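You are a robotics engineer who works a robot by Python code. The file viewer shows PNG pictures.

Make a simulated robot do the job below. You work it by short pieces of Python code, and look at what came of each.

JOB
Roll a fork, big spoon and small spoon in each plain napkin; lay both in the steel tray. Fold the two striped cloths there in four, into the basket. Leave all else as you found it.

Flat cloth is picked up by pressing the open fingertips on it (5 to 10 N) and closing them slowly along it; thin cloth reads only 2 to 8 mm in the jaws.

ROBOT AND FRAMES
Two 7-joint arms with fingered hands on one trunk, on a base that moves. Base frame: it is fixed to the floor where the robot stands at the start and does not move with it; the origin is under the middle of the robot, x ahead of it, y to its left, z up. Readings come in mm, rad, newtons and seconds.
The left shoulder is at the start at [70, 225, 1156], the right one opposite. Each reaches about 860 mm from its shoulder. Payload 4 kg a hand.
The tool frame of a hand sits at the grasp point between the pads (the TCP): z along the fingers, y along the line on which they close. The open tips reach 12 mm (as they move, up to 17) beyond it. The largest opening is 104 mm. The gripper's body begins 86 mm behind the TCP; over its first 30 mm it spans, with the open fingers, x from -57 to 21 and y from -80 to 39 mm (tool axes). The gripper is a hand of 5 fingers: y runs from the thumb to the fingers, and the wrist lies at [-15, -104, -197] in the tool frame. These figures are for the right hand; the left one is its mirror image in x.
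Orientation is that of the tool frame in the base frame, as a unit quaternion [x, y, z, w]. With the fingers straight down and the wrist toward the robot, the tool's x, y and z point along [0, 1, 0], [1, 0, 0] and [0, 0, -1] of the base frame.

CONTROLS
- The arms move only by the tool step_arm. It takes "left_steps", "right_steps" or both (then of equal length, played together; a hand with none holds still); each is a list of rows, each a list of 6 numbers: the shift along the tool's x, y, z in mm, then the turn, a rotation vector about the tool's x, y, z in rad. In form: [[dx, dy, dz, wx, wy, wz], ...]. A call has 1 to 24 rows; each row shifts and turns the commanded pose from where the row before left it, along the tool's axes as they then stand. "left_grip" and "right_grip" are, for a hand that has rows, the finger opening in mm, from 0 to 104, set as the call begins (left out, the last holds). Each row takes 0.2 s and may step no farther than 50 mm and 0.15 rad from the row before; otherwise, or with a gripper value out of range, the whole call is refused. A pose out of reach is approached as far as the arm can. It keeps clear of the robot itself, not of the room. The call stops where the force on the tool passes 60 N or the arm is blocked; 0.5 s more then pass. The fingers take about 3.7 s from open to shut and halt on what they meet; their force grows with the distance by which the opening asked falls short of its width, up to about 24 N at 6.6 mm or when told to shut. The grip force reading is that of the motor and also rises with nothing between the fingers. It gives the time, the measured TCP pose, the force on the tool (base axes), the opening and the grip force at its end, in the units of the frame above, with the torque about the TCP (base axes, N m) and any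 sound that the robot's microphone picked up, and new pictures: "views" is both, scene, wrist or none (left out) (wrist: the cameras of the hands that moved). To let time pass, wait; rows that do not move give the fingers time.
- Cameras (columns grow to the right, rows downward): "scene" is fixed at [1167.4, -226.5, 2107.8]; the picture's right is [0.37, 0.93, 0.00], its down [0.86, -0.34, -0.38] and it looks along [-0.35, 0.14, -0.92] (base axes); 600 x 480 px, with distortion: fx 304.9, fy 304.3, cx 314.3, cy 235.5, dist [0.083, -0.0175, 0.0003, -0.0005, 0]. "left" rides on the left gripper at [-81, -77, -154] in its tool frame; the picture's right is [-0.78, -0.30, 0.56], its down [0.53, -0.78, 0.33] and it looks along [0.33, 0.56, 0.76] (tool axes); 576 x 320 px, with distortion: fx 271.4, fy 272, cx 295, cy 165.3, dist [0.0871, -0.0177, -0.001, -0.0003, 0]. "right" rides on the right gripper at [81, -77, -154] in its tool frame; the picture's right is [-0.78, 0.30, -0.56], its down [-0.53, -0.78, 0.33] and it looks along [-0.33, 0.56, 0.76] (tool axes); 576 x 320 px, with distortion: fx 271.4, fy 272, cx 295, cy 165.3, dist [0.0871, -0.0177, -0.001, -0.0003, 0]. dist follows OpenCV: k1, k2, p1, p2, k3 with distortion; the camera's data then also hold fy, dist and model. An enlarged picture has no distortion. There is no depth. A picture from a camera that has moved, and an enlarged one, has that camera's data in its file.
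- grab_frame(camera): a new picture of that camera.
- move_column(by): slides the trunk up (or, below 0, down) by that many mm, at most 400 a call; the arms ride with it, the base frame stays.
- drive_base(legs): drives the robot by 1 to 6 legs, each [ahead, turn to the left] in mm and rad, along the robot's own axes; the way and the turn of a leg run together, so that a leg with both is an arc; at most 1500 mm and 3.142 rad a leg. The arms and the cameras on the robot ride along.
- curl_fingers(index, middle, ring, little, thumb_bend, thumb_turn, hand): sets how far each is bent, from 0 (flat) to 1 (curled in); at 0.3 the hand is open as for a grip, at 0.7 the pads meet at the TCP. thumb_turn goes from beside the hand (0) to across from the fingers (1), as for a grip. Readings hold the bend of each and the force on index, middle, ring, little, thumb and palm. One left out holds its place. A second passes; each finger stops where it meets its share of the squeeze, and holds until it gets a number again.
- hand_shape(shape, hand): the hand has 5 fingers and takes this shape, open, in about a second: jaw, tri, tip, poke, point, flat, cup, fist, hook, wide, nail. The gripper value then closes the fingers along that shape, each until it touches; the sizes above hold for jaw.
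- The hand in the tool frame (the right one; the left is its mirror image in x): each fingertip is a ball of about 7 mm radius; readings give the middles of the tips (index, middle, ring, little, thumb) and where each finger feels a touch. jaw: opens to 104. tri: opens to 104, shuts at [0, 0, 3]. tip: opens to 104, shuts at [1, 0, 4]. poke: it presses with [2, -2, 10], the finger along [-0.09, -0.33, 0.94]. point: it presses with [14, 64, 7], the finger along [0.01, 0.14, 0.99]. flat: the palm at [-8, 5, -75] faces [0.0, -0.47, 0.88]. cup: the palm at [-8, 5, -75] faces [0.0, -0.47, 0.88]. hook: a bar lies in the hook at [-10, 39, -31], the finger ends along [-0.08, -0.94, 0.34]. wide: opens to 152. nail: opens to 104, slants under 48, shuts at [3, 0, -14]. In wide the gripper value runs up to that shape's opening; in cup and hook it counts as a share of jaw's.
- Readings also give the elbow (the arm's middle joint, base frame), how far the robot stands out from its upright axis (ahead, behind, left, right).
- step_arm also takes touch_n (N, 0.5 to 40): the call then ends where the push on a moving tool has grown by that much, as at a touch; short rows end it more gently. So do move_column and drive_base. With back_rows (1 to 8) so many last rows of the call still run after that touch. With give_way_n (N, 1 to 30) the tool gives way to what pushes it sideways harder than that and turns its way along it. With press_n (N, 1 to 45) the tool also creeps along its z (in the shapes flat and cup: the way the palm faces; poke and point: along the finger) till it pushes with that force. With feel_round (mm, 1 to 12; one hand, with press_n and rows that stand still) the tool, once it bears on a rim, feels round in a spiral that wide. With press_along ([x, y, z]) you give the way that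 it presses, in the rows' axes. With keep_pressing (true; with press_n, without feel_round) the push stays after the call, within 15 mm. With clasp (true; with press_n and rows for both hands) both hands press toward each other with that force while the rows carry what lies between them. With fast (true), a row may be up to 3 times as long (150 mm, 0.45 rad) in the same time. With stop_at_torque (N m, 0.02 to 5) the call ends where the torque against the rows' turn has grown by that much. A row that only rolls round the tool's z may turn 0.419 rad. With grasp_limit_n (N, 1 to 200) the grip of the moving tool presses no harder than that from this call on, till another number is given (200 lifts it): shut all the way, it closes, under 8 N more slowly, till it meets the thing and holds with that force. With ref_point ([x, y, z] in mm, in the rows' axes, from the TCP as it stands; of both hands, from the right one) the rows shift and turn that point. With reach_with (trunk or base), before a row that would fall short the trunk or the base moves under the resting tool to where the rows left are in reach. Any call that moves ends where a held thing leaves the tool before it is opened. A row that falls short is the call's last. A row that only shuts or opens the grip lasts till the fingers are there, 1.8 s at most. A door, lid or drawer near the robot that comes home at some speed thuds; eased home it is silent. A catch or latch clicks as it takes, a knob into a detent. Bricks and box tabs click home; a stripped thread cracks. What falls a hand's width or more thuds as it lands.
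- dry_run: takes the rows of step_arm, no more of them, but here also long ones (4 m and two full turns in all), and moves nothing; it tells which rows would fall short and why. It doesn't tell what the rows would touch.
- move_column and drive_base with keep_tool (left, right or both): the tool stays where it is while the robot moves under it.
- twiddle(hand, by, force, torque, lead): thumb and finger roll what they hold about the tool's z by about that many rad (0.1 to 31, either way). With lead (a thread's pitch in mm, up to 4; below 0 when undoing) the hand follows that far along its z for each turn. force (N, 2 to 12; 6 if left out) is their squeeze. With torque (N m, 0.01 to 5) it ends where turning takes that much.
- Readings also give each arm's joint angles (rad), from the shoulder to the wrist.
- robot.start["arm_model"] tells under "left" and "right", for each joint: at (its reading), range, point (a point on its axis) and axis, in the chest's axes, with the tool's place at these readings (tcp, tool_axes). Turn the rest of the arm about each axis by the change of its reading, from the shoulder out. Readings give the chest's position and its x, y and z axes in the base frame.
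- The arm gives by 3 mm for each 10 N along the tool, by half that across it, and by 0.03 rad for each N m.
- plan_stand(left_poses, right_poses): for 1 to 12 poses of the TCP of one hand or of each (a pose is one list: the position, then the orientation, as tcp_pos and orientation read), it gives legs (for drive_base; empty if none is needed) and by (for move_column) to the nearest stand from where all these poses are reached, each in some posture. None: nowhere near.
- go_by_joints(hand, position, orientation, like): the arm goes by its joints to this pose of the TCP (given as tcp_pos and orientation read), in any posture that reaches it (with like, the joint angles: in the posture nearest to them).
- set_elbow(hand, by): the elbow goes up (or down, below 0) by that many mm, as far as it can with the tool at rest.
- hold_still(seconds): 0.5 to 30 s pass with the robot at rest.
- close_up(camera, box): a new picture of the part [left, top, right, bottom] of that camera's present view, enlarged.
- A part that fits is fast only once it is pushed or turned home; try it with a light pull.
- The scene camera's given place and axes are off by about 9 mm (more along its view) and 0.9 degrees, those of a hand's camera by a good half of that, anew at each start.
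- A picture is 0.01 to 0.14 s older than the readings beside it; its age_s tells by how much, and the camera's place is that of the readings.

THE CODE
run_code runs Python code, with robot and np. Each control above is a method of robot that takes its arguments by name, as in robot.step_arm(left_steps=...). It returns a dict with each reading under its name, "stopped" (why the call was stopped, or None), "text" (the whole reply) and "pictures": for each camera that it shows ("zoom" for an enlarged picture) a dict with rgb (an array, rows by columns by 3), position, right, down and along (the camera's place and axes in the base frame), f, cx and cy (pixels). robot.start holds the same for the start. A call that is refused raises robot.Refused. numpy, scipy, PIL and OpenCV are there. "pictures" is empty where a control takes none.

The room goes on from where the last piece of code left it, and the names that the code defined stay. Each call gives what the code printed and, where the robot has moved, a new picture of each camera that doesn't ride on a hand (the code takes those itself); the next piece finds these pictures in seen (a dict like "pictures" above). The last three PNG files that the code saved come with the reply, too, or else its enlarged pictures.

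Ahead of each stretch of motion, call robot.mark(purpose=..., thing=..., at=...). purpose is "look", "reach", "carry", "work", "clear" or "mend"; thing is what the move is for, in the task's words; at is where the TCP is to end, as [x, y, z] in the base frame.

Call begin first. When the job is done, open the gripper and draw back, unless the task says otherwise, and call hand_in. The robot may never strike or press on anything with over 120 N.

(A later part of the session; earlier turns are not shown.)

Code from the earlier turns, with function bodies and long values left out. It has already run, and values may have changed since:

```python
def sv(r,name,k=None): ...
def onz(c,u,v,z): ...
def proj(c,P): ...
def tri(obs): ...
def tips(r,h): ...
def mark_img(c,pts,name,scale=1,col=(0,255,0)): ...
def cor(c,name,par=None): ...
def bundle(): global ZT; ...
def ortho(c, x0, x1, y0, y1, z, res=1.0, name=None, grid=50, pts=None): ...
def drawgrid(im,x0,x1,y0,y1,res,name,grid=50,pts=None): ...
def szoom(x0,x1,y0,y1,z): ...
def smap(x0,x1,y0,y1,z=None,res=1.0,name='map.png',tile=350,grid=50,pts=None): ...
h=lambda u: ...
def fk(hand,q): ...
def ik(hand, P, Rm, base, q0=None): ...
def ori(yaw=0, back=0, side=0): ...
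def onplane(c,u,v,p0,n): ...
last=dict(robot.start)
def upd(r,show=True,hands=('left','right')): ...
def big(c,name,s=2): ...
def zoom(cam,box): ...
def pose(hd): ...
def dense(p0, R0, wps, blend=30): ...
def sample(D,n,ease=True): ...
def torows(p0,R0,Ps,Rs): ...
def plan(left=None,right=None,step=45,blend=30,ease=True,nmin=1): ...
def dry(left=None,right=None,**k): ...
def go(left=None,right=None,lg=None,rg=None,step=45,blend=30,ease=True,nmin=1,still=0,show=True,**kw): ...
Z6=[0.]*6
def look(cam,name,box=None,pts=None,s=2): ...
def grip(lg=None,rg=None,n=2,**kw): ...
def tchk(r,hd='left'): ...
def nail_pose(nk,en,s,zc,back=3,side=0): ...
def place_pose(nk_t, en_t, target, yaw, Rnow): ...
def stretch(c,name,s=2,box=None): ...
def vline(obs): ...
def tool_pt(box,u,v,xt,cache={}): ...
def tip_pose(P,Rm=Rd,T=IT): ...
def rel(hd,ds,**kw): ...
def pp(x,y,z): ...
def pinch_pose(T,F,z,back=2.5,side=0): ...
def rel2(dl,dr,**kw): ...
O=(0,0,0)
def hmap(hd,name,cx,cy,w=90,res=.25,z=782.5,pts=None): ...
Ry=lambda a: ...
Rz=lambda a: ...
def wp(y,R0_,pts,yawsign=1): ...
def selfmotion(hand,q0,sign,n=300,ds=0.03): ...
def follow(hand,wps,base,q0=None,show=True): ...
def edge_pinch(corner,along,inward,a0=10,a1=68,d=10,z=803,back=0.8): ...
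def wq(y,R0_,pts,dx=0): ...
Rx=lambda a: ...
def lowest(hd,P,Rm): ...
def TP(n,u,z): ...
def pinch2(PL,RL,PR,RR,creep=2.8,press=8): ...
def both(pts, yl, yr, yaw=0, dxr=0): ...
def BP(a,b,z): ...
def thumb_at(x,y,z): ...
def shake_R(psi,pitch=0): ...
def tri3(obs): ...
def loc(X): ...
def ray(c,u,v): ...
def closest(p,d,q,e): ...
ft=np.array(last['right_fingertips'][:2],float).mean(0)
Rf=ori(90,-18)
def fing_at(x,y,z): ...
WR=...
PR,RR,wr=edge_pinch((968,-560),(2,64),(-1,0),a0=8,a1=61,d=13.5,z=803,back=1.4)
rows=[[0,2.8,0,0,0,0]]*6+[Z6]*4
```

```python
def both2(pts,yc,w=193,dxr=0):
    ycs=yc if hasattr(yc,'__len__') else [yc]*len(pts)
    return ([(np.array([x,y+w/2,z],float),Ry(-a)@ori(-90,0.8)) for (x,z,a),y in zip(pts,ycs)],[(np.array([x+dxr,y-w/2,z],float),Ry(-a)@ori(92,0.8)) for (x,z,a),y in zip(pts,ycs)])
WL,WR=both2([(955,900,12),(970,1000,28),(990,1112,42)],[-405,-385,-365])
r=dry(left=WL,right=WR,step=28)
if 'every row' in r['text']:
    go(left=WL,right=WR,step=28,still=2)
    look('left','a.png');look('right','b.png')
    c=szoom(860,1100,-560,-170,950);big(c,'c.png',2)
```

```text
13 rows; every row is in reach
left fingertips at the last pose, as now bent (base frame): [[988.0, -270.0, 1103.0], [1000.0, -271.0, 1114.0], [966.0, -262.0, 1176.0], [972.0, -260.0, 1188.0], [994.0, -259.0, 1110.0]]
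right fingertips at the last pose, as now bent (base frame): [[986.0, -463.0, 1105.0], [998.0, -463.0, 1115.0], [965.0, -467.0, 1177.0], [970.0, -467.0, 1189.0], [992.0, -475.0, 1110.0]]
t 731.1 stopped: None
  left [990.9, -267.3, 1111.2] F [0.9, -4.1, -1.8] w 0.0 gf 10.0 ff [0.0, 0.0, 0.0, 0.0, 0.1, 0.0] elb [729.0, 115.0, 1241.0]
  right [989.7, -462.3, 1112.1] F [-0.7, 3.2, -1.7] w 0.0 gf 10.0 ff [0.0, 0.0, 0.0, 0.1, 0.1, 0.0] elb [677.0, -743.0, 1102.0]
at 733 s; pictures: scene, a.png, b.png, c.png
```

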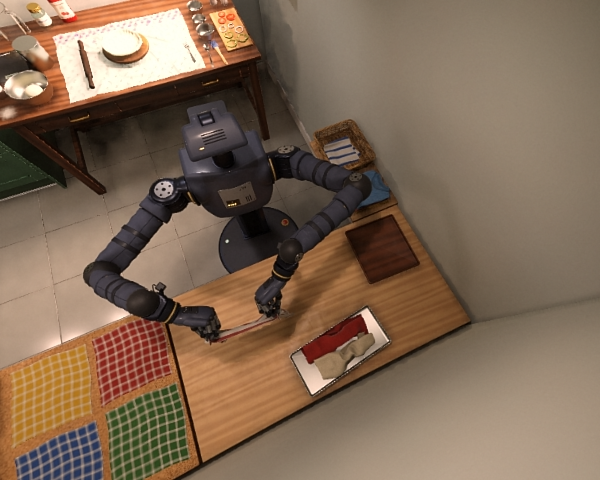

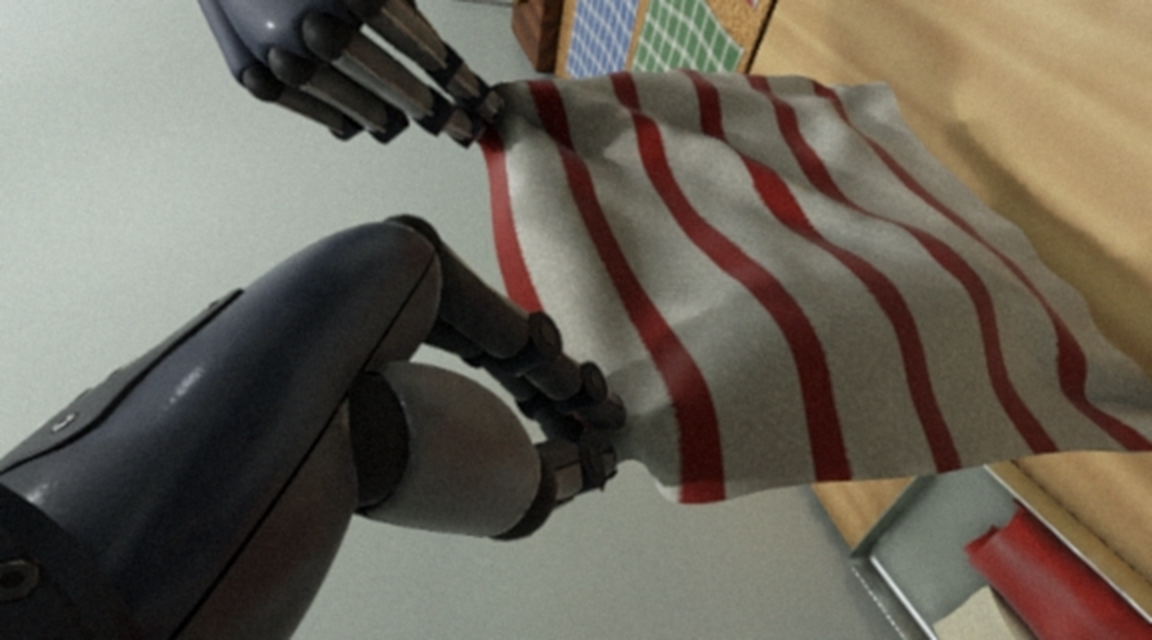

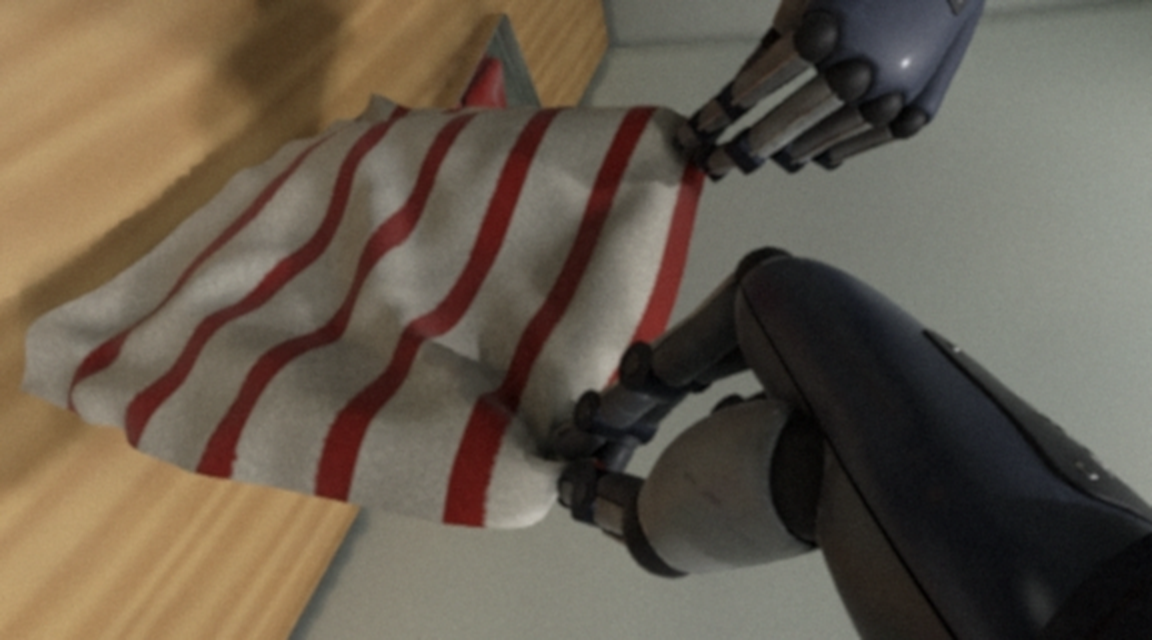

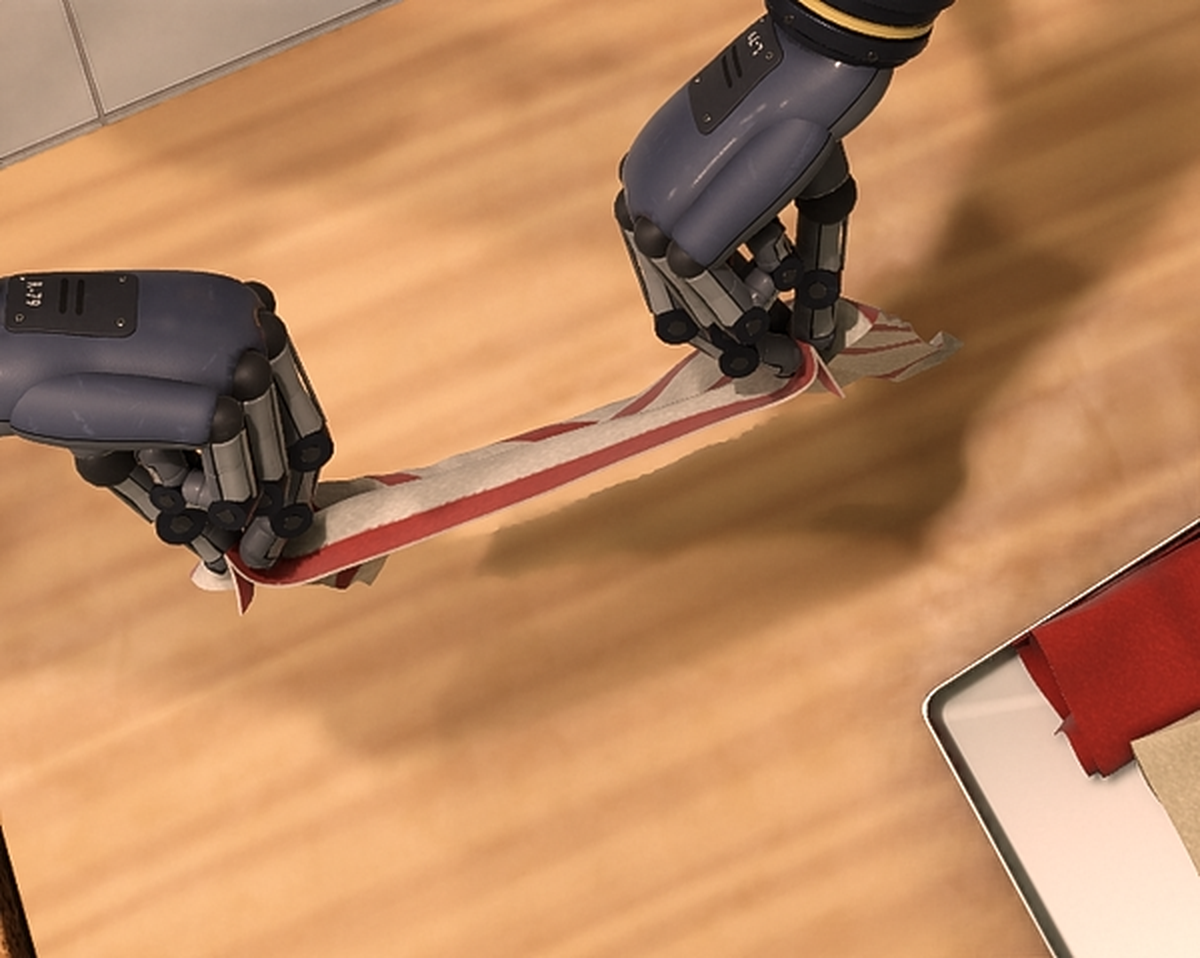

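```python
WL,WR=both2([(982,1080,42),(915,1020,38),(800,908,28)],-365,w=195)
r=dry(left=WL,right=WR,step=25)
if 'every row' in r['text']:
    go(left=WL,right=WR,step=25)
    smap(740,1060,-560,-160,783,0.36,'c.png')
    look('left','a.png');look('right','b.png')
```

```text
14 rows; every row is in reach
left fingertips at the last pose, as now bent (base frame): [[795.0, -270.0, 901.0], [810.0, -271.0, 909.0], [791.0, -263.0, 978.0], [800.0, -261.0, 987.0], [803.0, -259.0, 906.0]]
right fingertips at the last pose, as now bent (base frame): [[794.0, -463.0, 902.0], [809.0, -463.0, 908.0], [791.0, -467.0, 978.0], [800.0, -467.0, 987.0], [802.0, -475.0, 905.0]]
t 735.9 stopped: None
  left [800.2, -268.2, 907.3] F [-0.6, -3.6, -2.5] w 0.0 gf 10.3 ff [0.1, 0.1, 0.0, 0.0, 0.0, 0.1] elb [740.0, 141.0, 1159.0]
  right [799.9, -462.5, 907.7] F [0.1, -1.7, -0.4] w 0.0 gf 9.7 ff [0.1, 0.0, 0.0, 0.1, 0.1, 0.0] elb [530.0, -812.0, 1079.0]
at 736 s; pictures: scene, c.png, a.png, b.png
```

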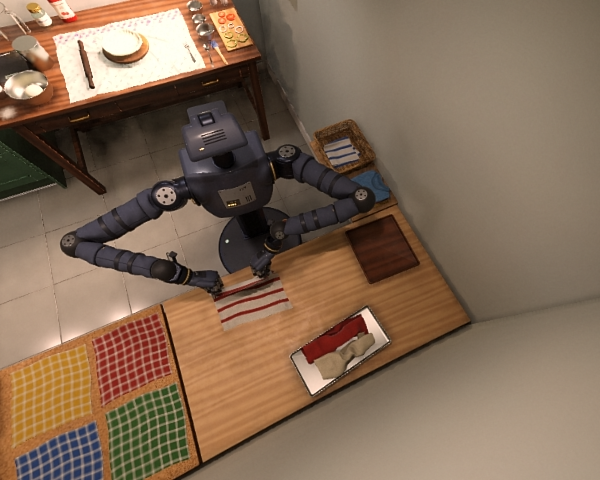

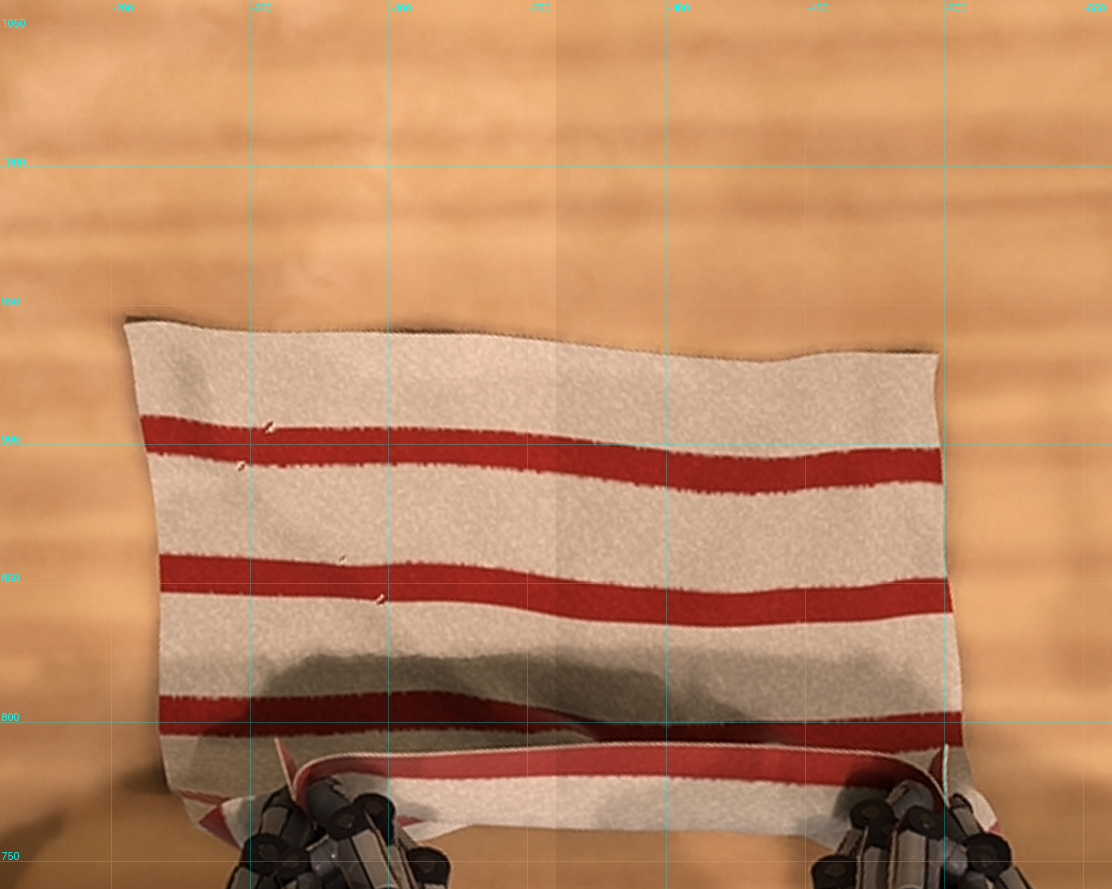

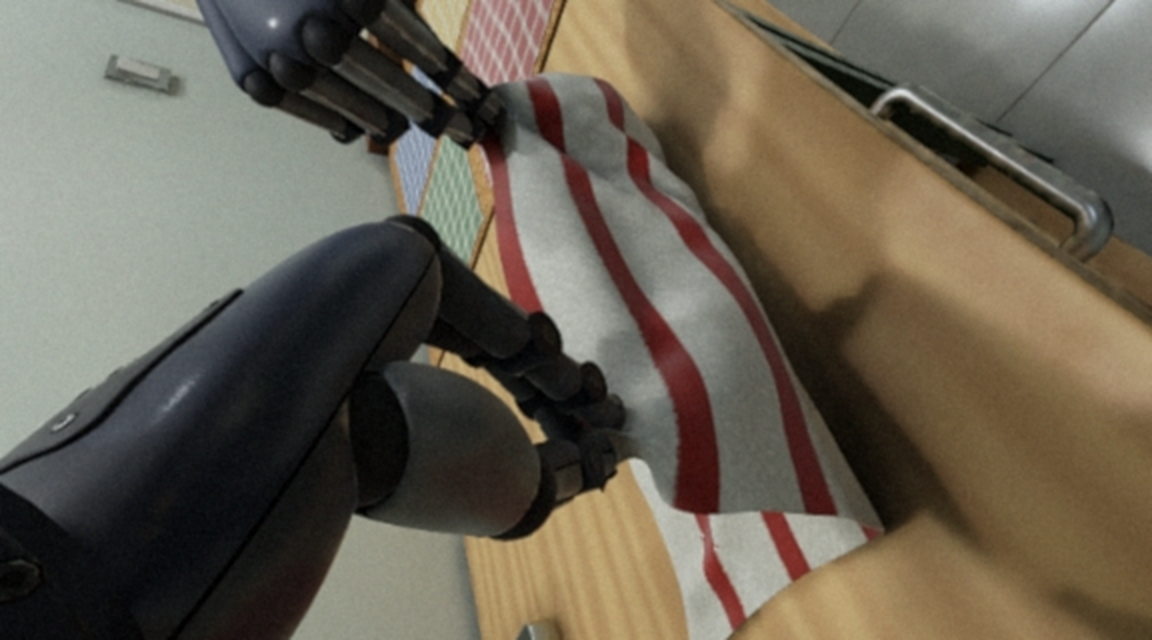

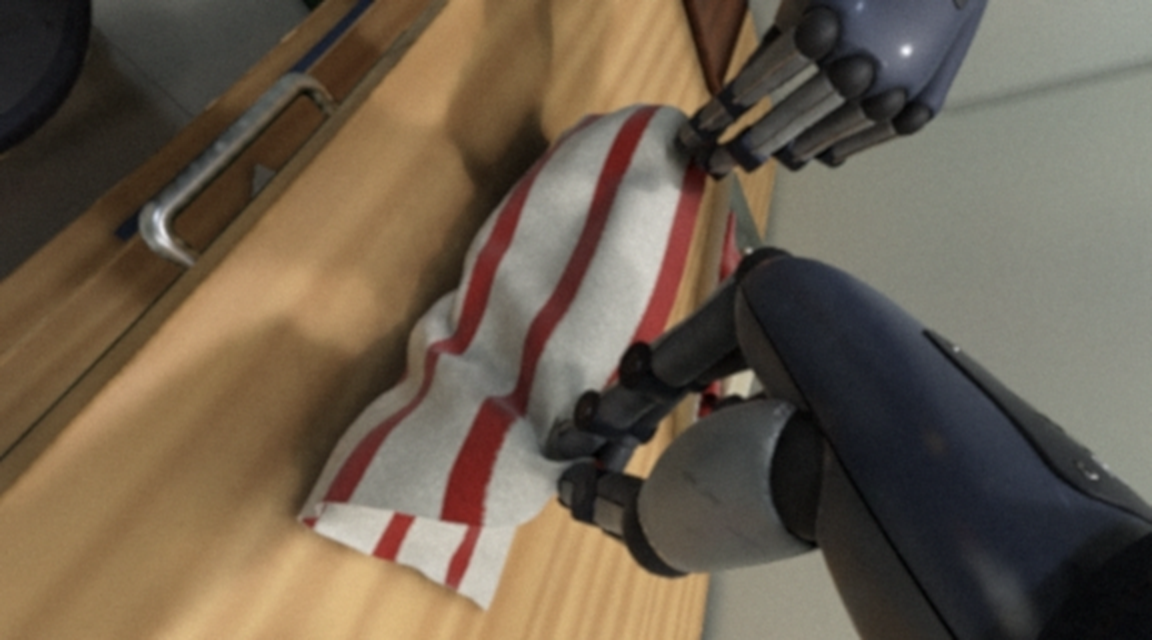

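```python
WL,WR=both2([(845,885,18),(893,843,7),(931,807,0)],[-358,-353,-350.5],w=196,dxr=-8)
r=dry(left=WL,right=WR,step=14,blend=12)
if 'every row' in r['text']:
    go(left=WL,right=WR,step=14,blend=12)
    smap(740,1060,-560,-160,783,0.36,'c.png')
    look('left','a.png');look('right','b.png')
```

```text
15 rows; every row is in reach
left fingertips at the last pose, as now bent (base frame): [[923.0, -254.0, 803.0], [940.0, -255.0, 803.0], [956.0, -247.0, 873.0], [968.0, -245.0, 877.0], [932.0, -243.0, 804.0]]
right fingertips at the last pose, as now bent (base frame): [[915.0, -450.0, 804.0], [931.0, -449.0, 803.0], [948.0, -453.0, 873.0], [960.0, -453.0, 877.0], [924.0, -461.0, 804.0]]
t 739.5 stopped: None
  left [930.2, -251.9, 807.3] F [-0.9, 0.0, -1.4] w 0.0 gf 9.6 ff [0.1, 0.1, 0.0, 0.1, 0.0, 0.0] elb [768.0, 96.0, 1085.0]
  right [923.3, -448.3, 807.5] F [-0.5, 1.8, 0.0] w 0.0 gf 9.9 ff [0.1, 0.0, 0.0, 0.0, 0.1, 0.1] elb [679.0, -719.0, 1005.0]
at 739 s; pictures: scene, c.png, a.png, b.png
```

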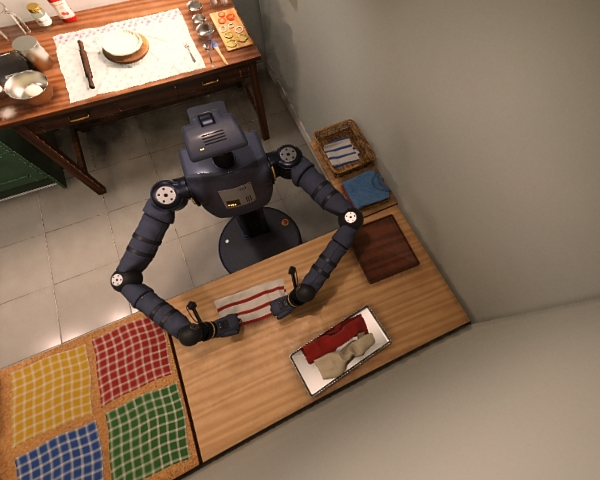

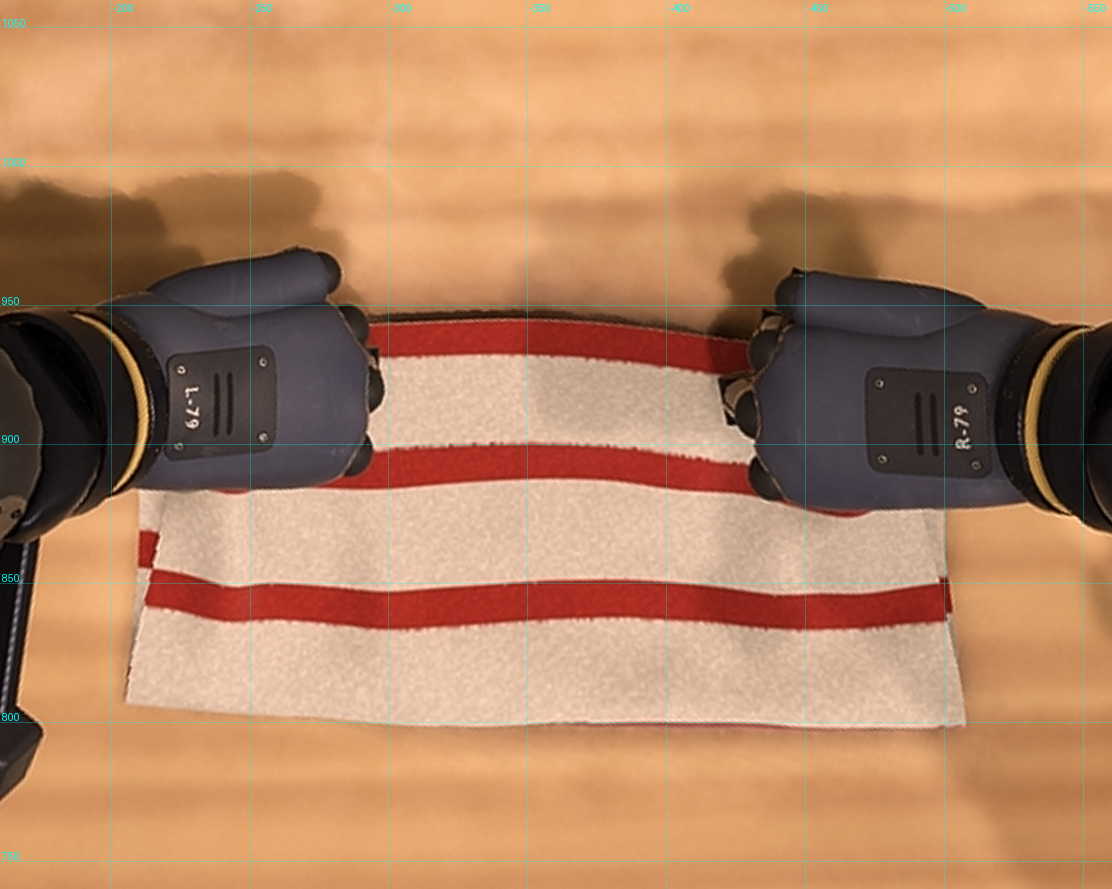

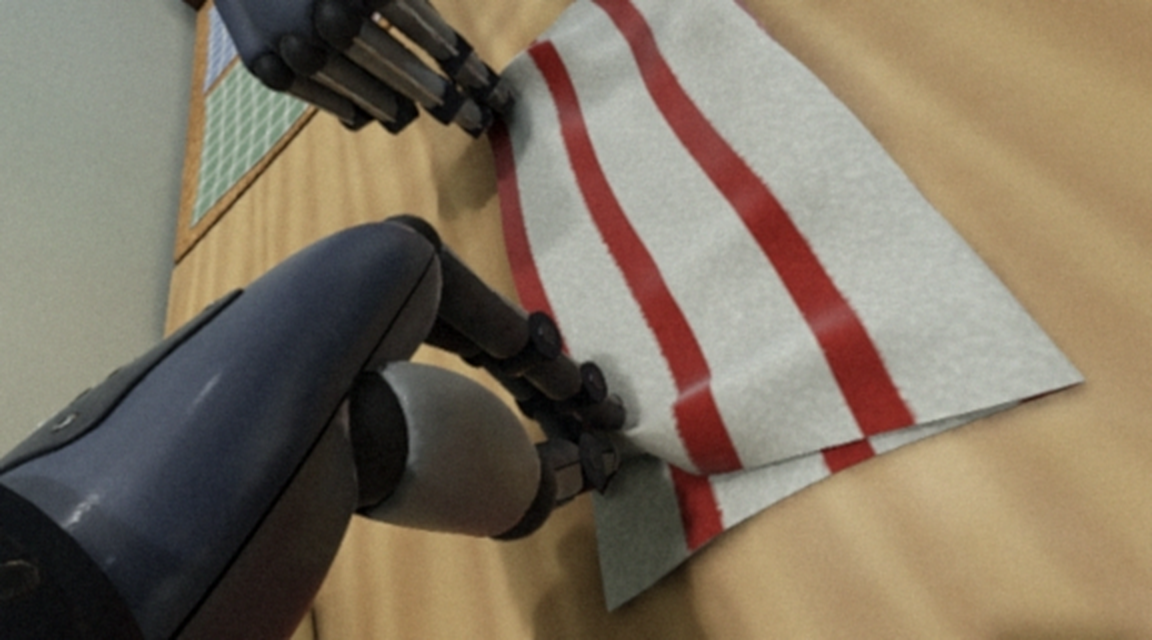

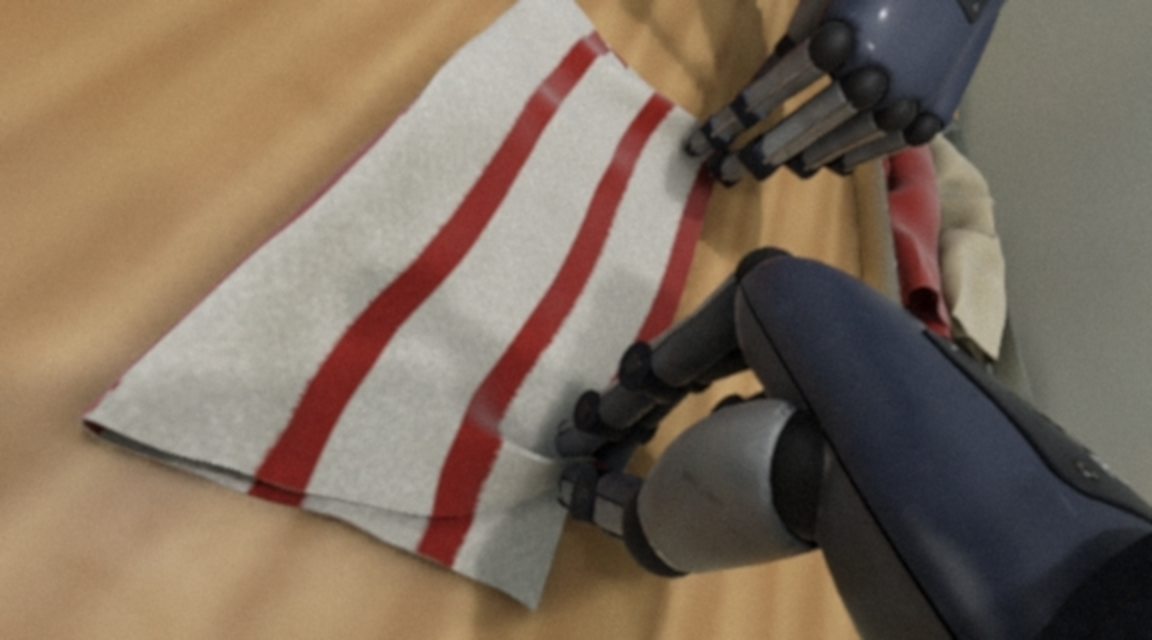

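```python
WL,WR=both2([(928,798,0)],-350.5,w=190,dxr=-8)
go(left=WL,right=WR,nmin=3,show=False)
rel2([(0,0,-2),O,O],[(0,0,-2),O,O],press_n=2.5)
rows=[[0,-3,0,0,0,0]]*7+[Z6]*2
upd(robot.step_arm(left_steps=rows,right_steps=rows,left_grip=44,right_grip=44,press_n=2.5))
robot.mark(purpose="clear",thing="red striped cloth",at=[920,-480,815])
rel2([(0,1,4),(0,1,8),(0,0,10)],[(0,-1,4),(0,-1,8),(0,0,10)])
hmap('left','a.png',895,-250,w=70,res=.2,z=784)
hmap('right','b.png',895,-460,w=70,res=.2,z=784)
```

```text
t 741.4 stopped: None
  left [928.7, -255.5, 793.8] F [0.0, -0.3, 3.4] w 0.0 gf 10.0 ff [0.0, 0.0, 0.0, 0.0, 0.0, 0.0] elb [768.0, 93.0, 1077.0]
  right [920.1, -445.4, 795.2] F [-1.0, 1.0, 3.5] w 0.0 gf 10.4 ff [0.1, 0.1, 0.0, 0.0, 0.0, 0.0] elb [677.0, -719.0, 1003.0]
t 743.7 stopped: None
  left [928.5, -235.6, 793.4] F [0.0, -2.9, 3.1] w 32.6 gf 1.4 ff [0.1, 0.0, 0.0, 0.0, 0.0, 0.0] elb [761.0, 109.0, 1075.0]
  right [920.0, -466.1, 793.4] F [1.7, 1.5, 1.6] w 31.7 gf 0.8 ff [0.0, 0.0, 0.1, 0.0, 0.0, 0.1] elb [669.0, -726.0, 1004.0]
t 744.8 stopped: None
  left [928.6, -232.6, 812.9] F [0.5, -1.2, -1.5] w 43.6 gf 0.0 ff [0.0, 0.1, 0.1, 0.0, 0.1, 0.0] elb [759.0, 114.0, 1084.0]
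  right [921.0, -468.6, 814.2] F [-1.9, 0.4, -1.8] w 42.0 gf 0.1 ff [0.1, 0.0, 0.0, 0.0, 0.0, 0.0] elb [670.0, -729.0, 1011.0]
at 745 s; pictures: scene, a.png, b.png
```

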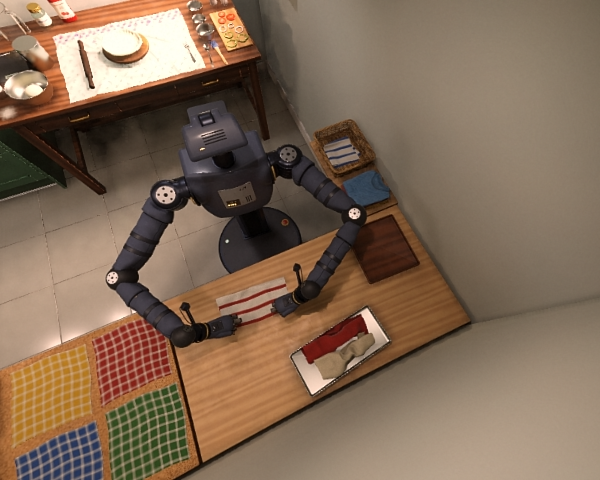

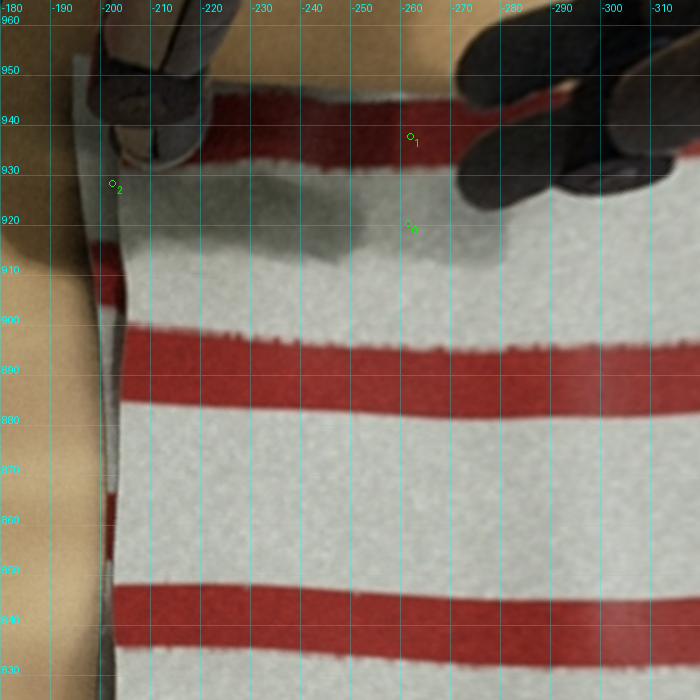

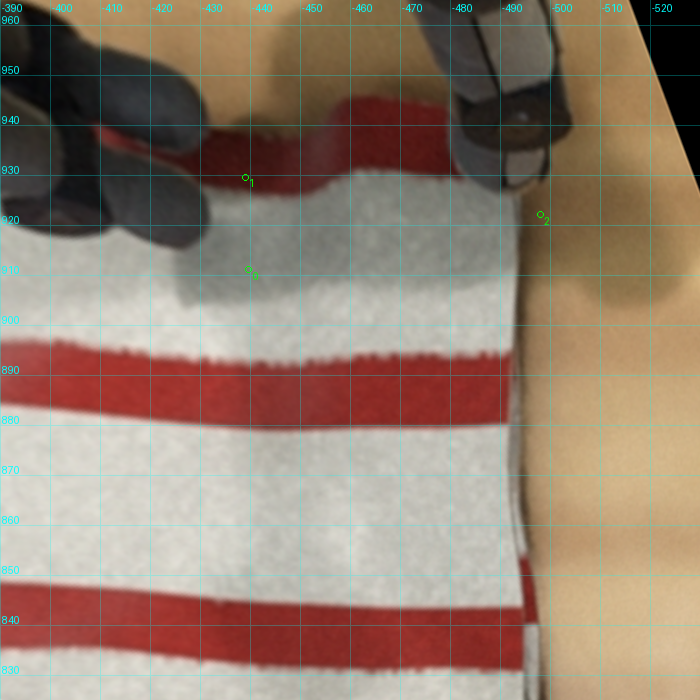

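```python
robot.mark(purpose="reach",thing="red striped cloth, middle line",at=[876,-348,793])
go(left=[(np.array([925,-234,840.]),ori(-90,1)),(np.array([895,-245,875.]),ori(-90,1))],right=[(np.array([921,-475,850.]),ori(92,2)),(np.array([900,-580,930.]),ori(85,12))],lg=80)
smap(740,1020,-540,-160,784,0.33,'c.png')
hmap('left','a.png',872,-350,w=170,res=.4,z=784)
```

```text
t 746.5 stopped: None
  left [895.6, -243.9, 875.7] F [0.2, -0.8, -0.8] w 78.3 gf 0.0 ff [0.1, 0.0, 0.1, 0.1, 0.0, 0.1] elb [752.0, 127.0, 1125.0]
  right [899.3, -579.7, 930.9] F [-0.3, 1.0, -3.1] w 42.5 gf 0.0 ff [0.0, 0.1, 0.1, 0.1, 0.0, 0.1] elb [601.0, -786.0, 1054.0]
at 746 s; pictures: scene, c.png, a.png
```

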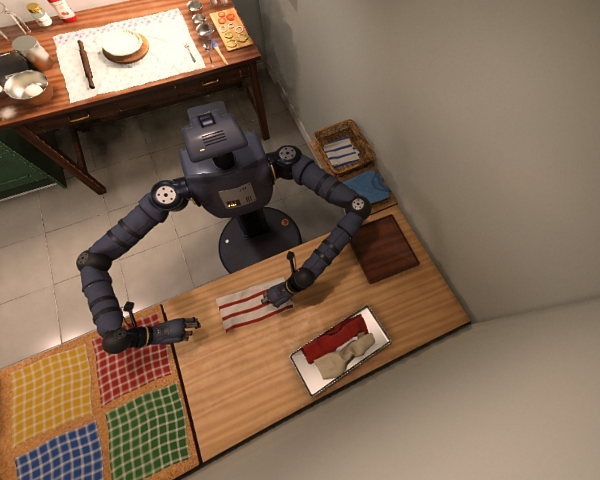

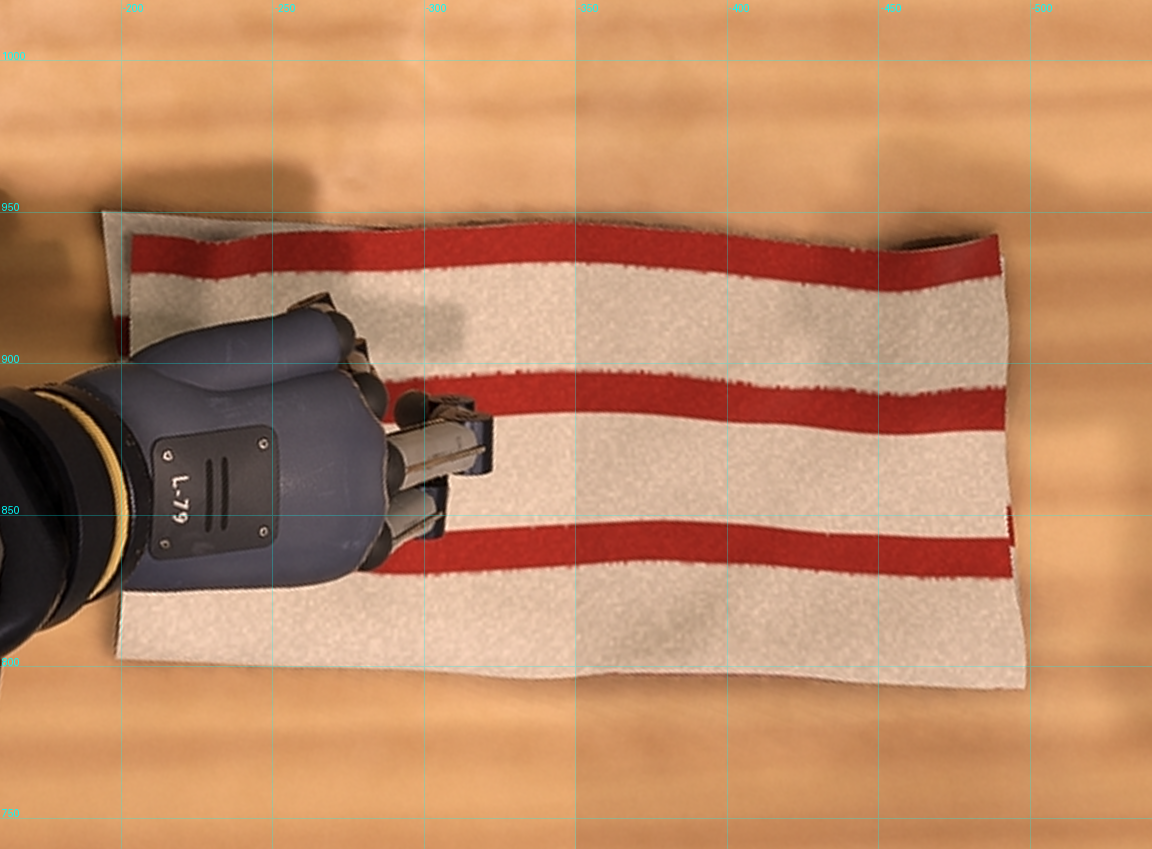

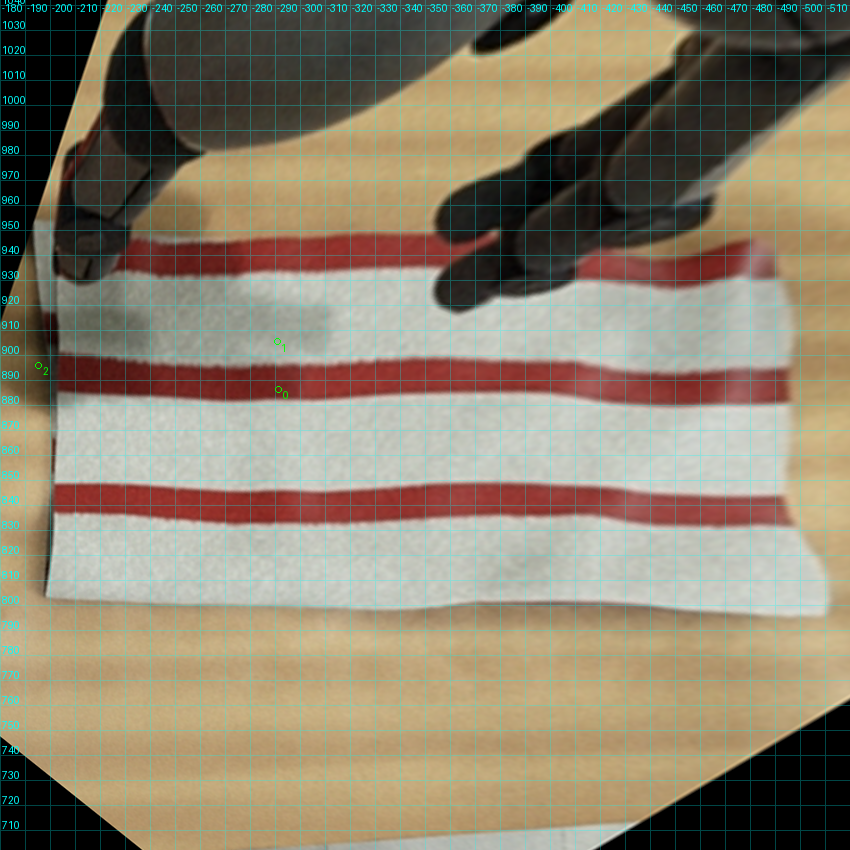

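```python
Rm=ori(-91,0.5);Pm=np.array([876,-346.5,803.])
go(left=[(np.array([882,-320,835.]),ori(-91,1)),(Pm+[0,0,10],Rm),(Pm+[0,0,-4],Rm)],step=25,blend=12,show=False)
rel('left',[(0,0,-3.5),O,O,O,O],press_n=9,grasp_limit_n=13)
print(tips(last,'left')[[0,1,4]].round(1))
upd(robot.step_arm(left_steps=[Z6]*10,left_grip=22,press_n=9),True,('left',))
print(last['left_fingertips'])
look('left','a.png');look('right','b.png')
c=szoom(780,980,-500,-200,800);big(c,'c.png',2)
```

```text
t 750.0 stopped: None
  left [874.8, -348.5, 792.4] F [-0.9, -0.1, 10.4] w 80.3 gf 0.1 ff [0.1, 0.1, 0.0, 0.0, 0.0, 0.1] elb [789.0, 33.0, 1089.0]
[[ 864.3 -395.7  789.3]
 [ 882.5 -394.5  789. ]
 [ 876.4 -300.3  789.3]]
t 753.3 stopped: None
  left [875.0, -349.4, 792.3] F [-0.4, -1.4, 9.3] w 9.9 gf 0.4 ff [0.0, 0.0, 0.0, 0.1, 0.0, 0.1] elb [789.0, 33.0, 1087.0]
[[-8.4, 4.6, 3.2], [8.9, 7.7, 3.6], [25.3, -7.4, -57.0], [35.7, -7.9, -63.0], [-0.8, -14.1, 2.0]]
at 753 s; pictures: scene, a.png, b.png, c.png
```

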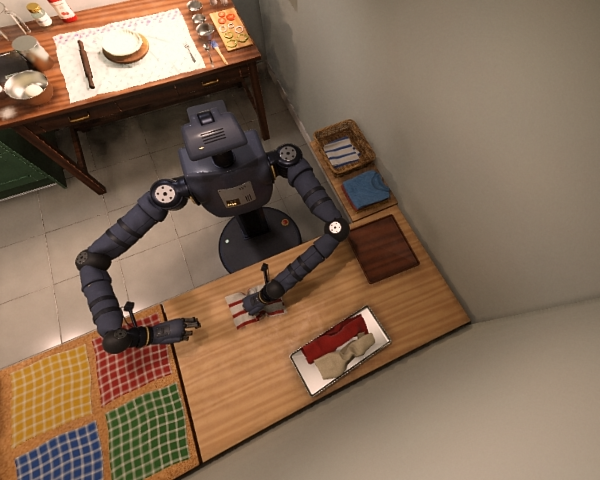

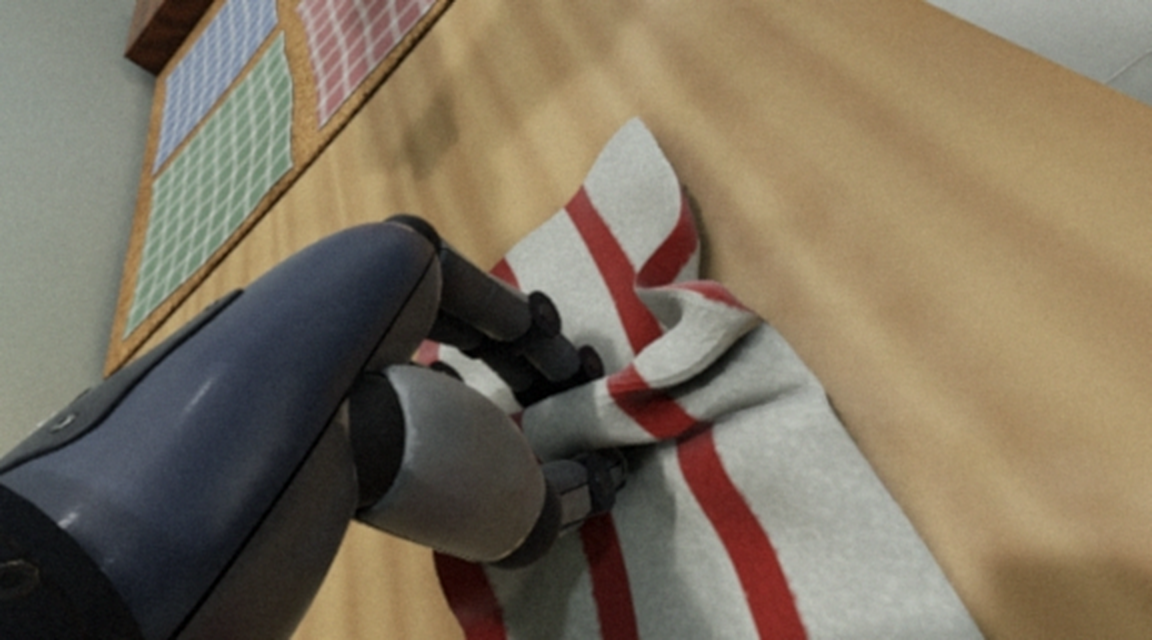

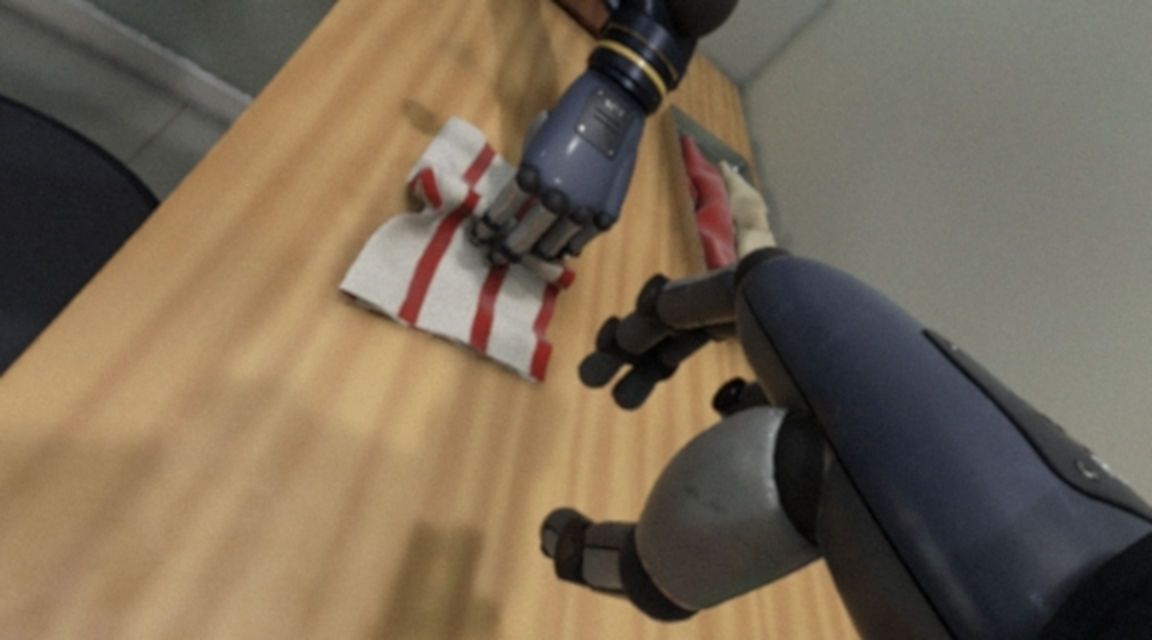

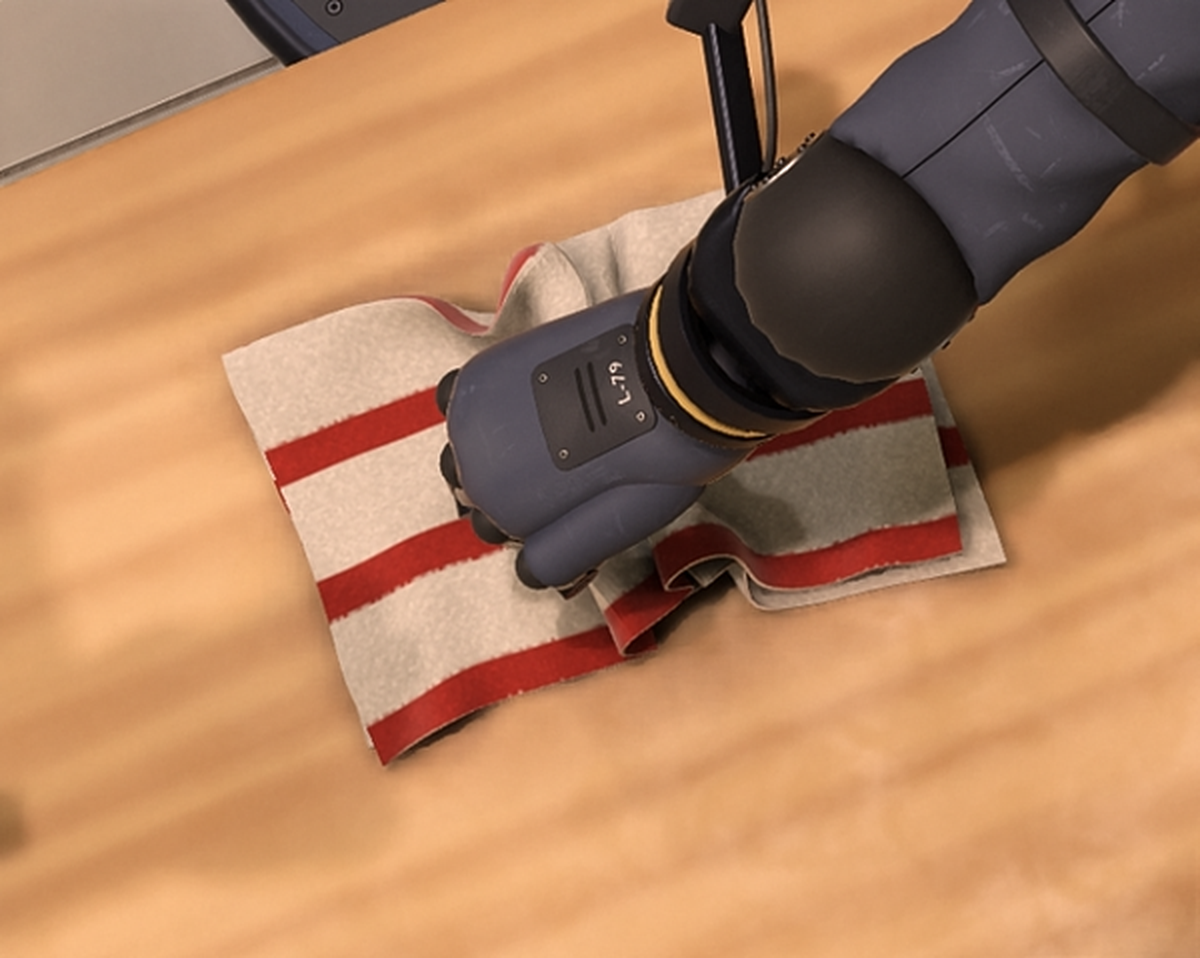

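```python
look('left','a.png',box=[220,110,430,290]);look('right','b.png',box=[160,50,310,200])
c=szoom(890,960,-400,-290,800);big(c,'c.png',2)
```

```text
at 753 s; pictures: a.png, b.png, c.png
```

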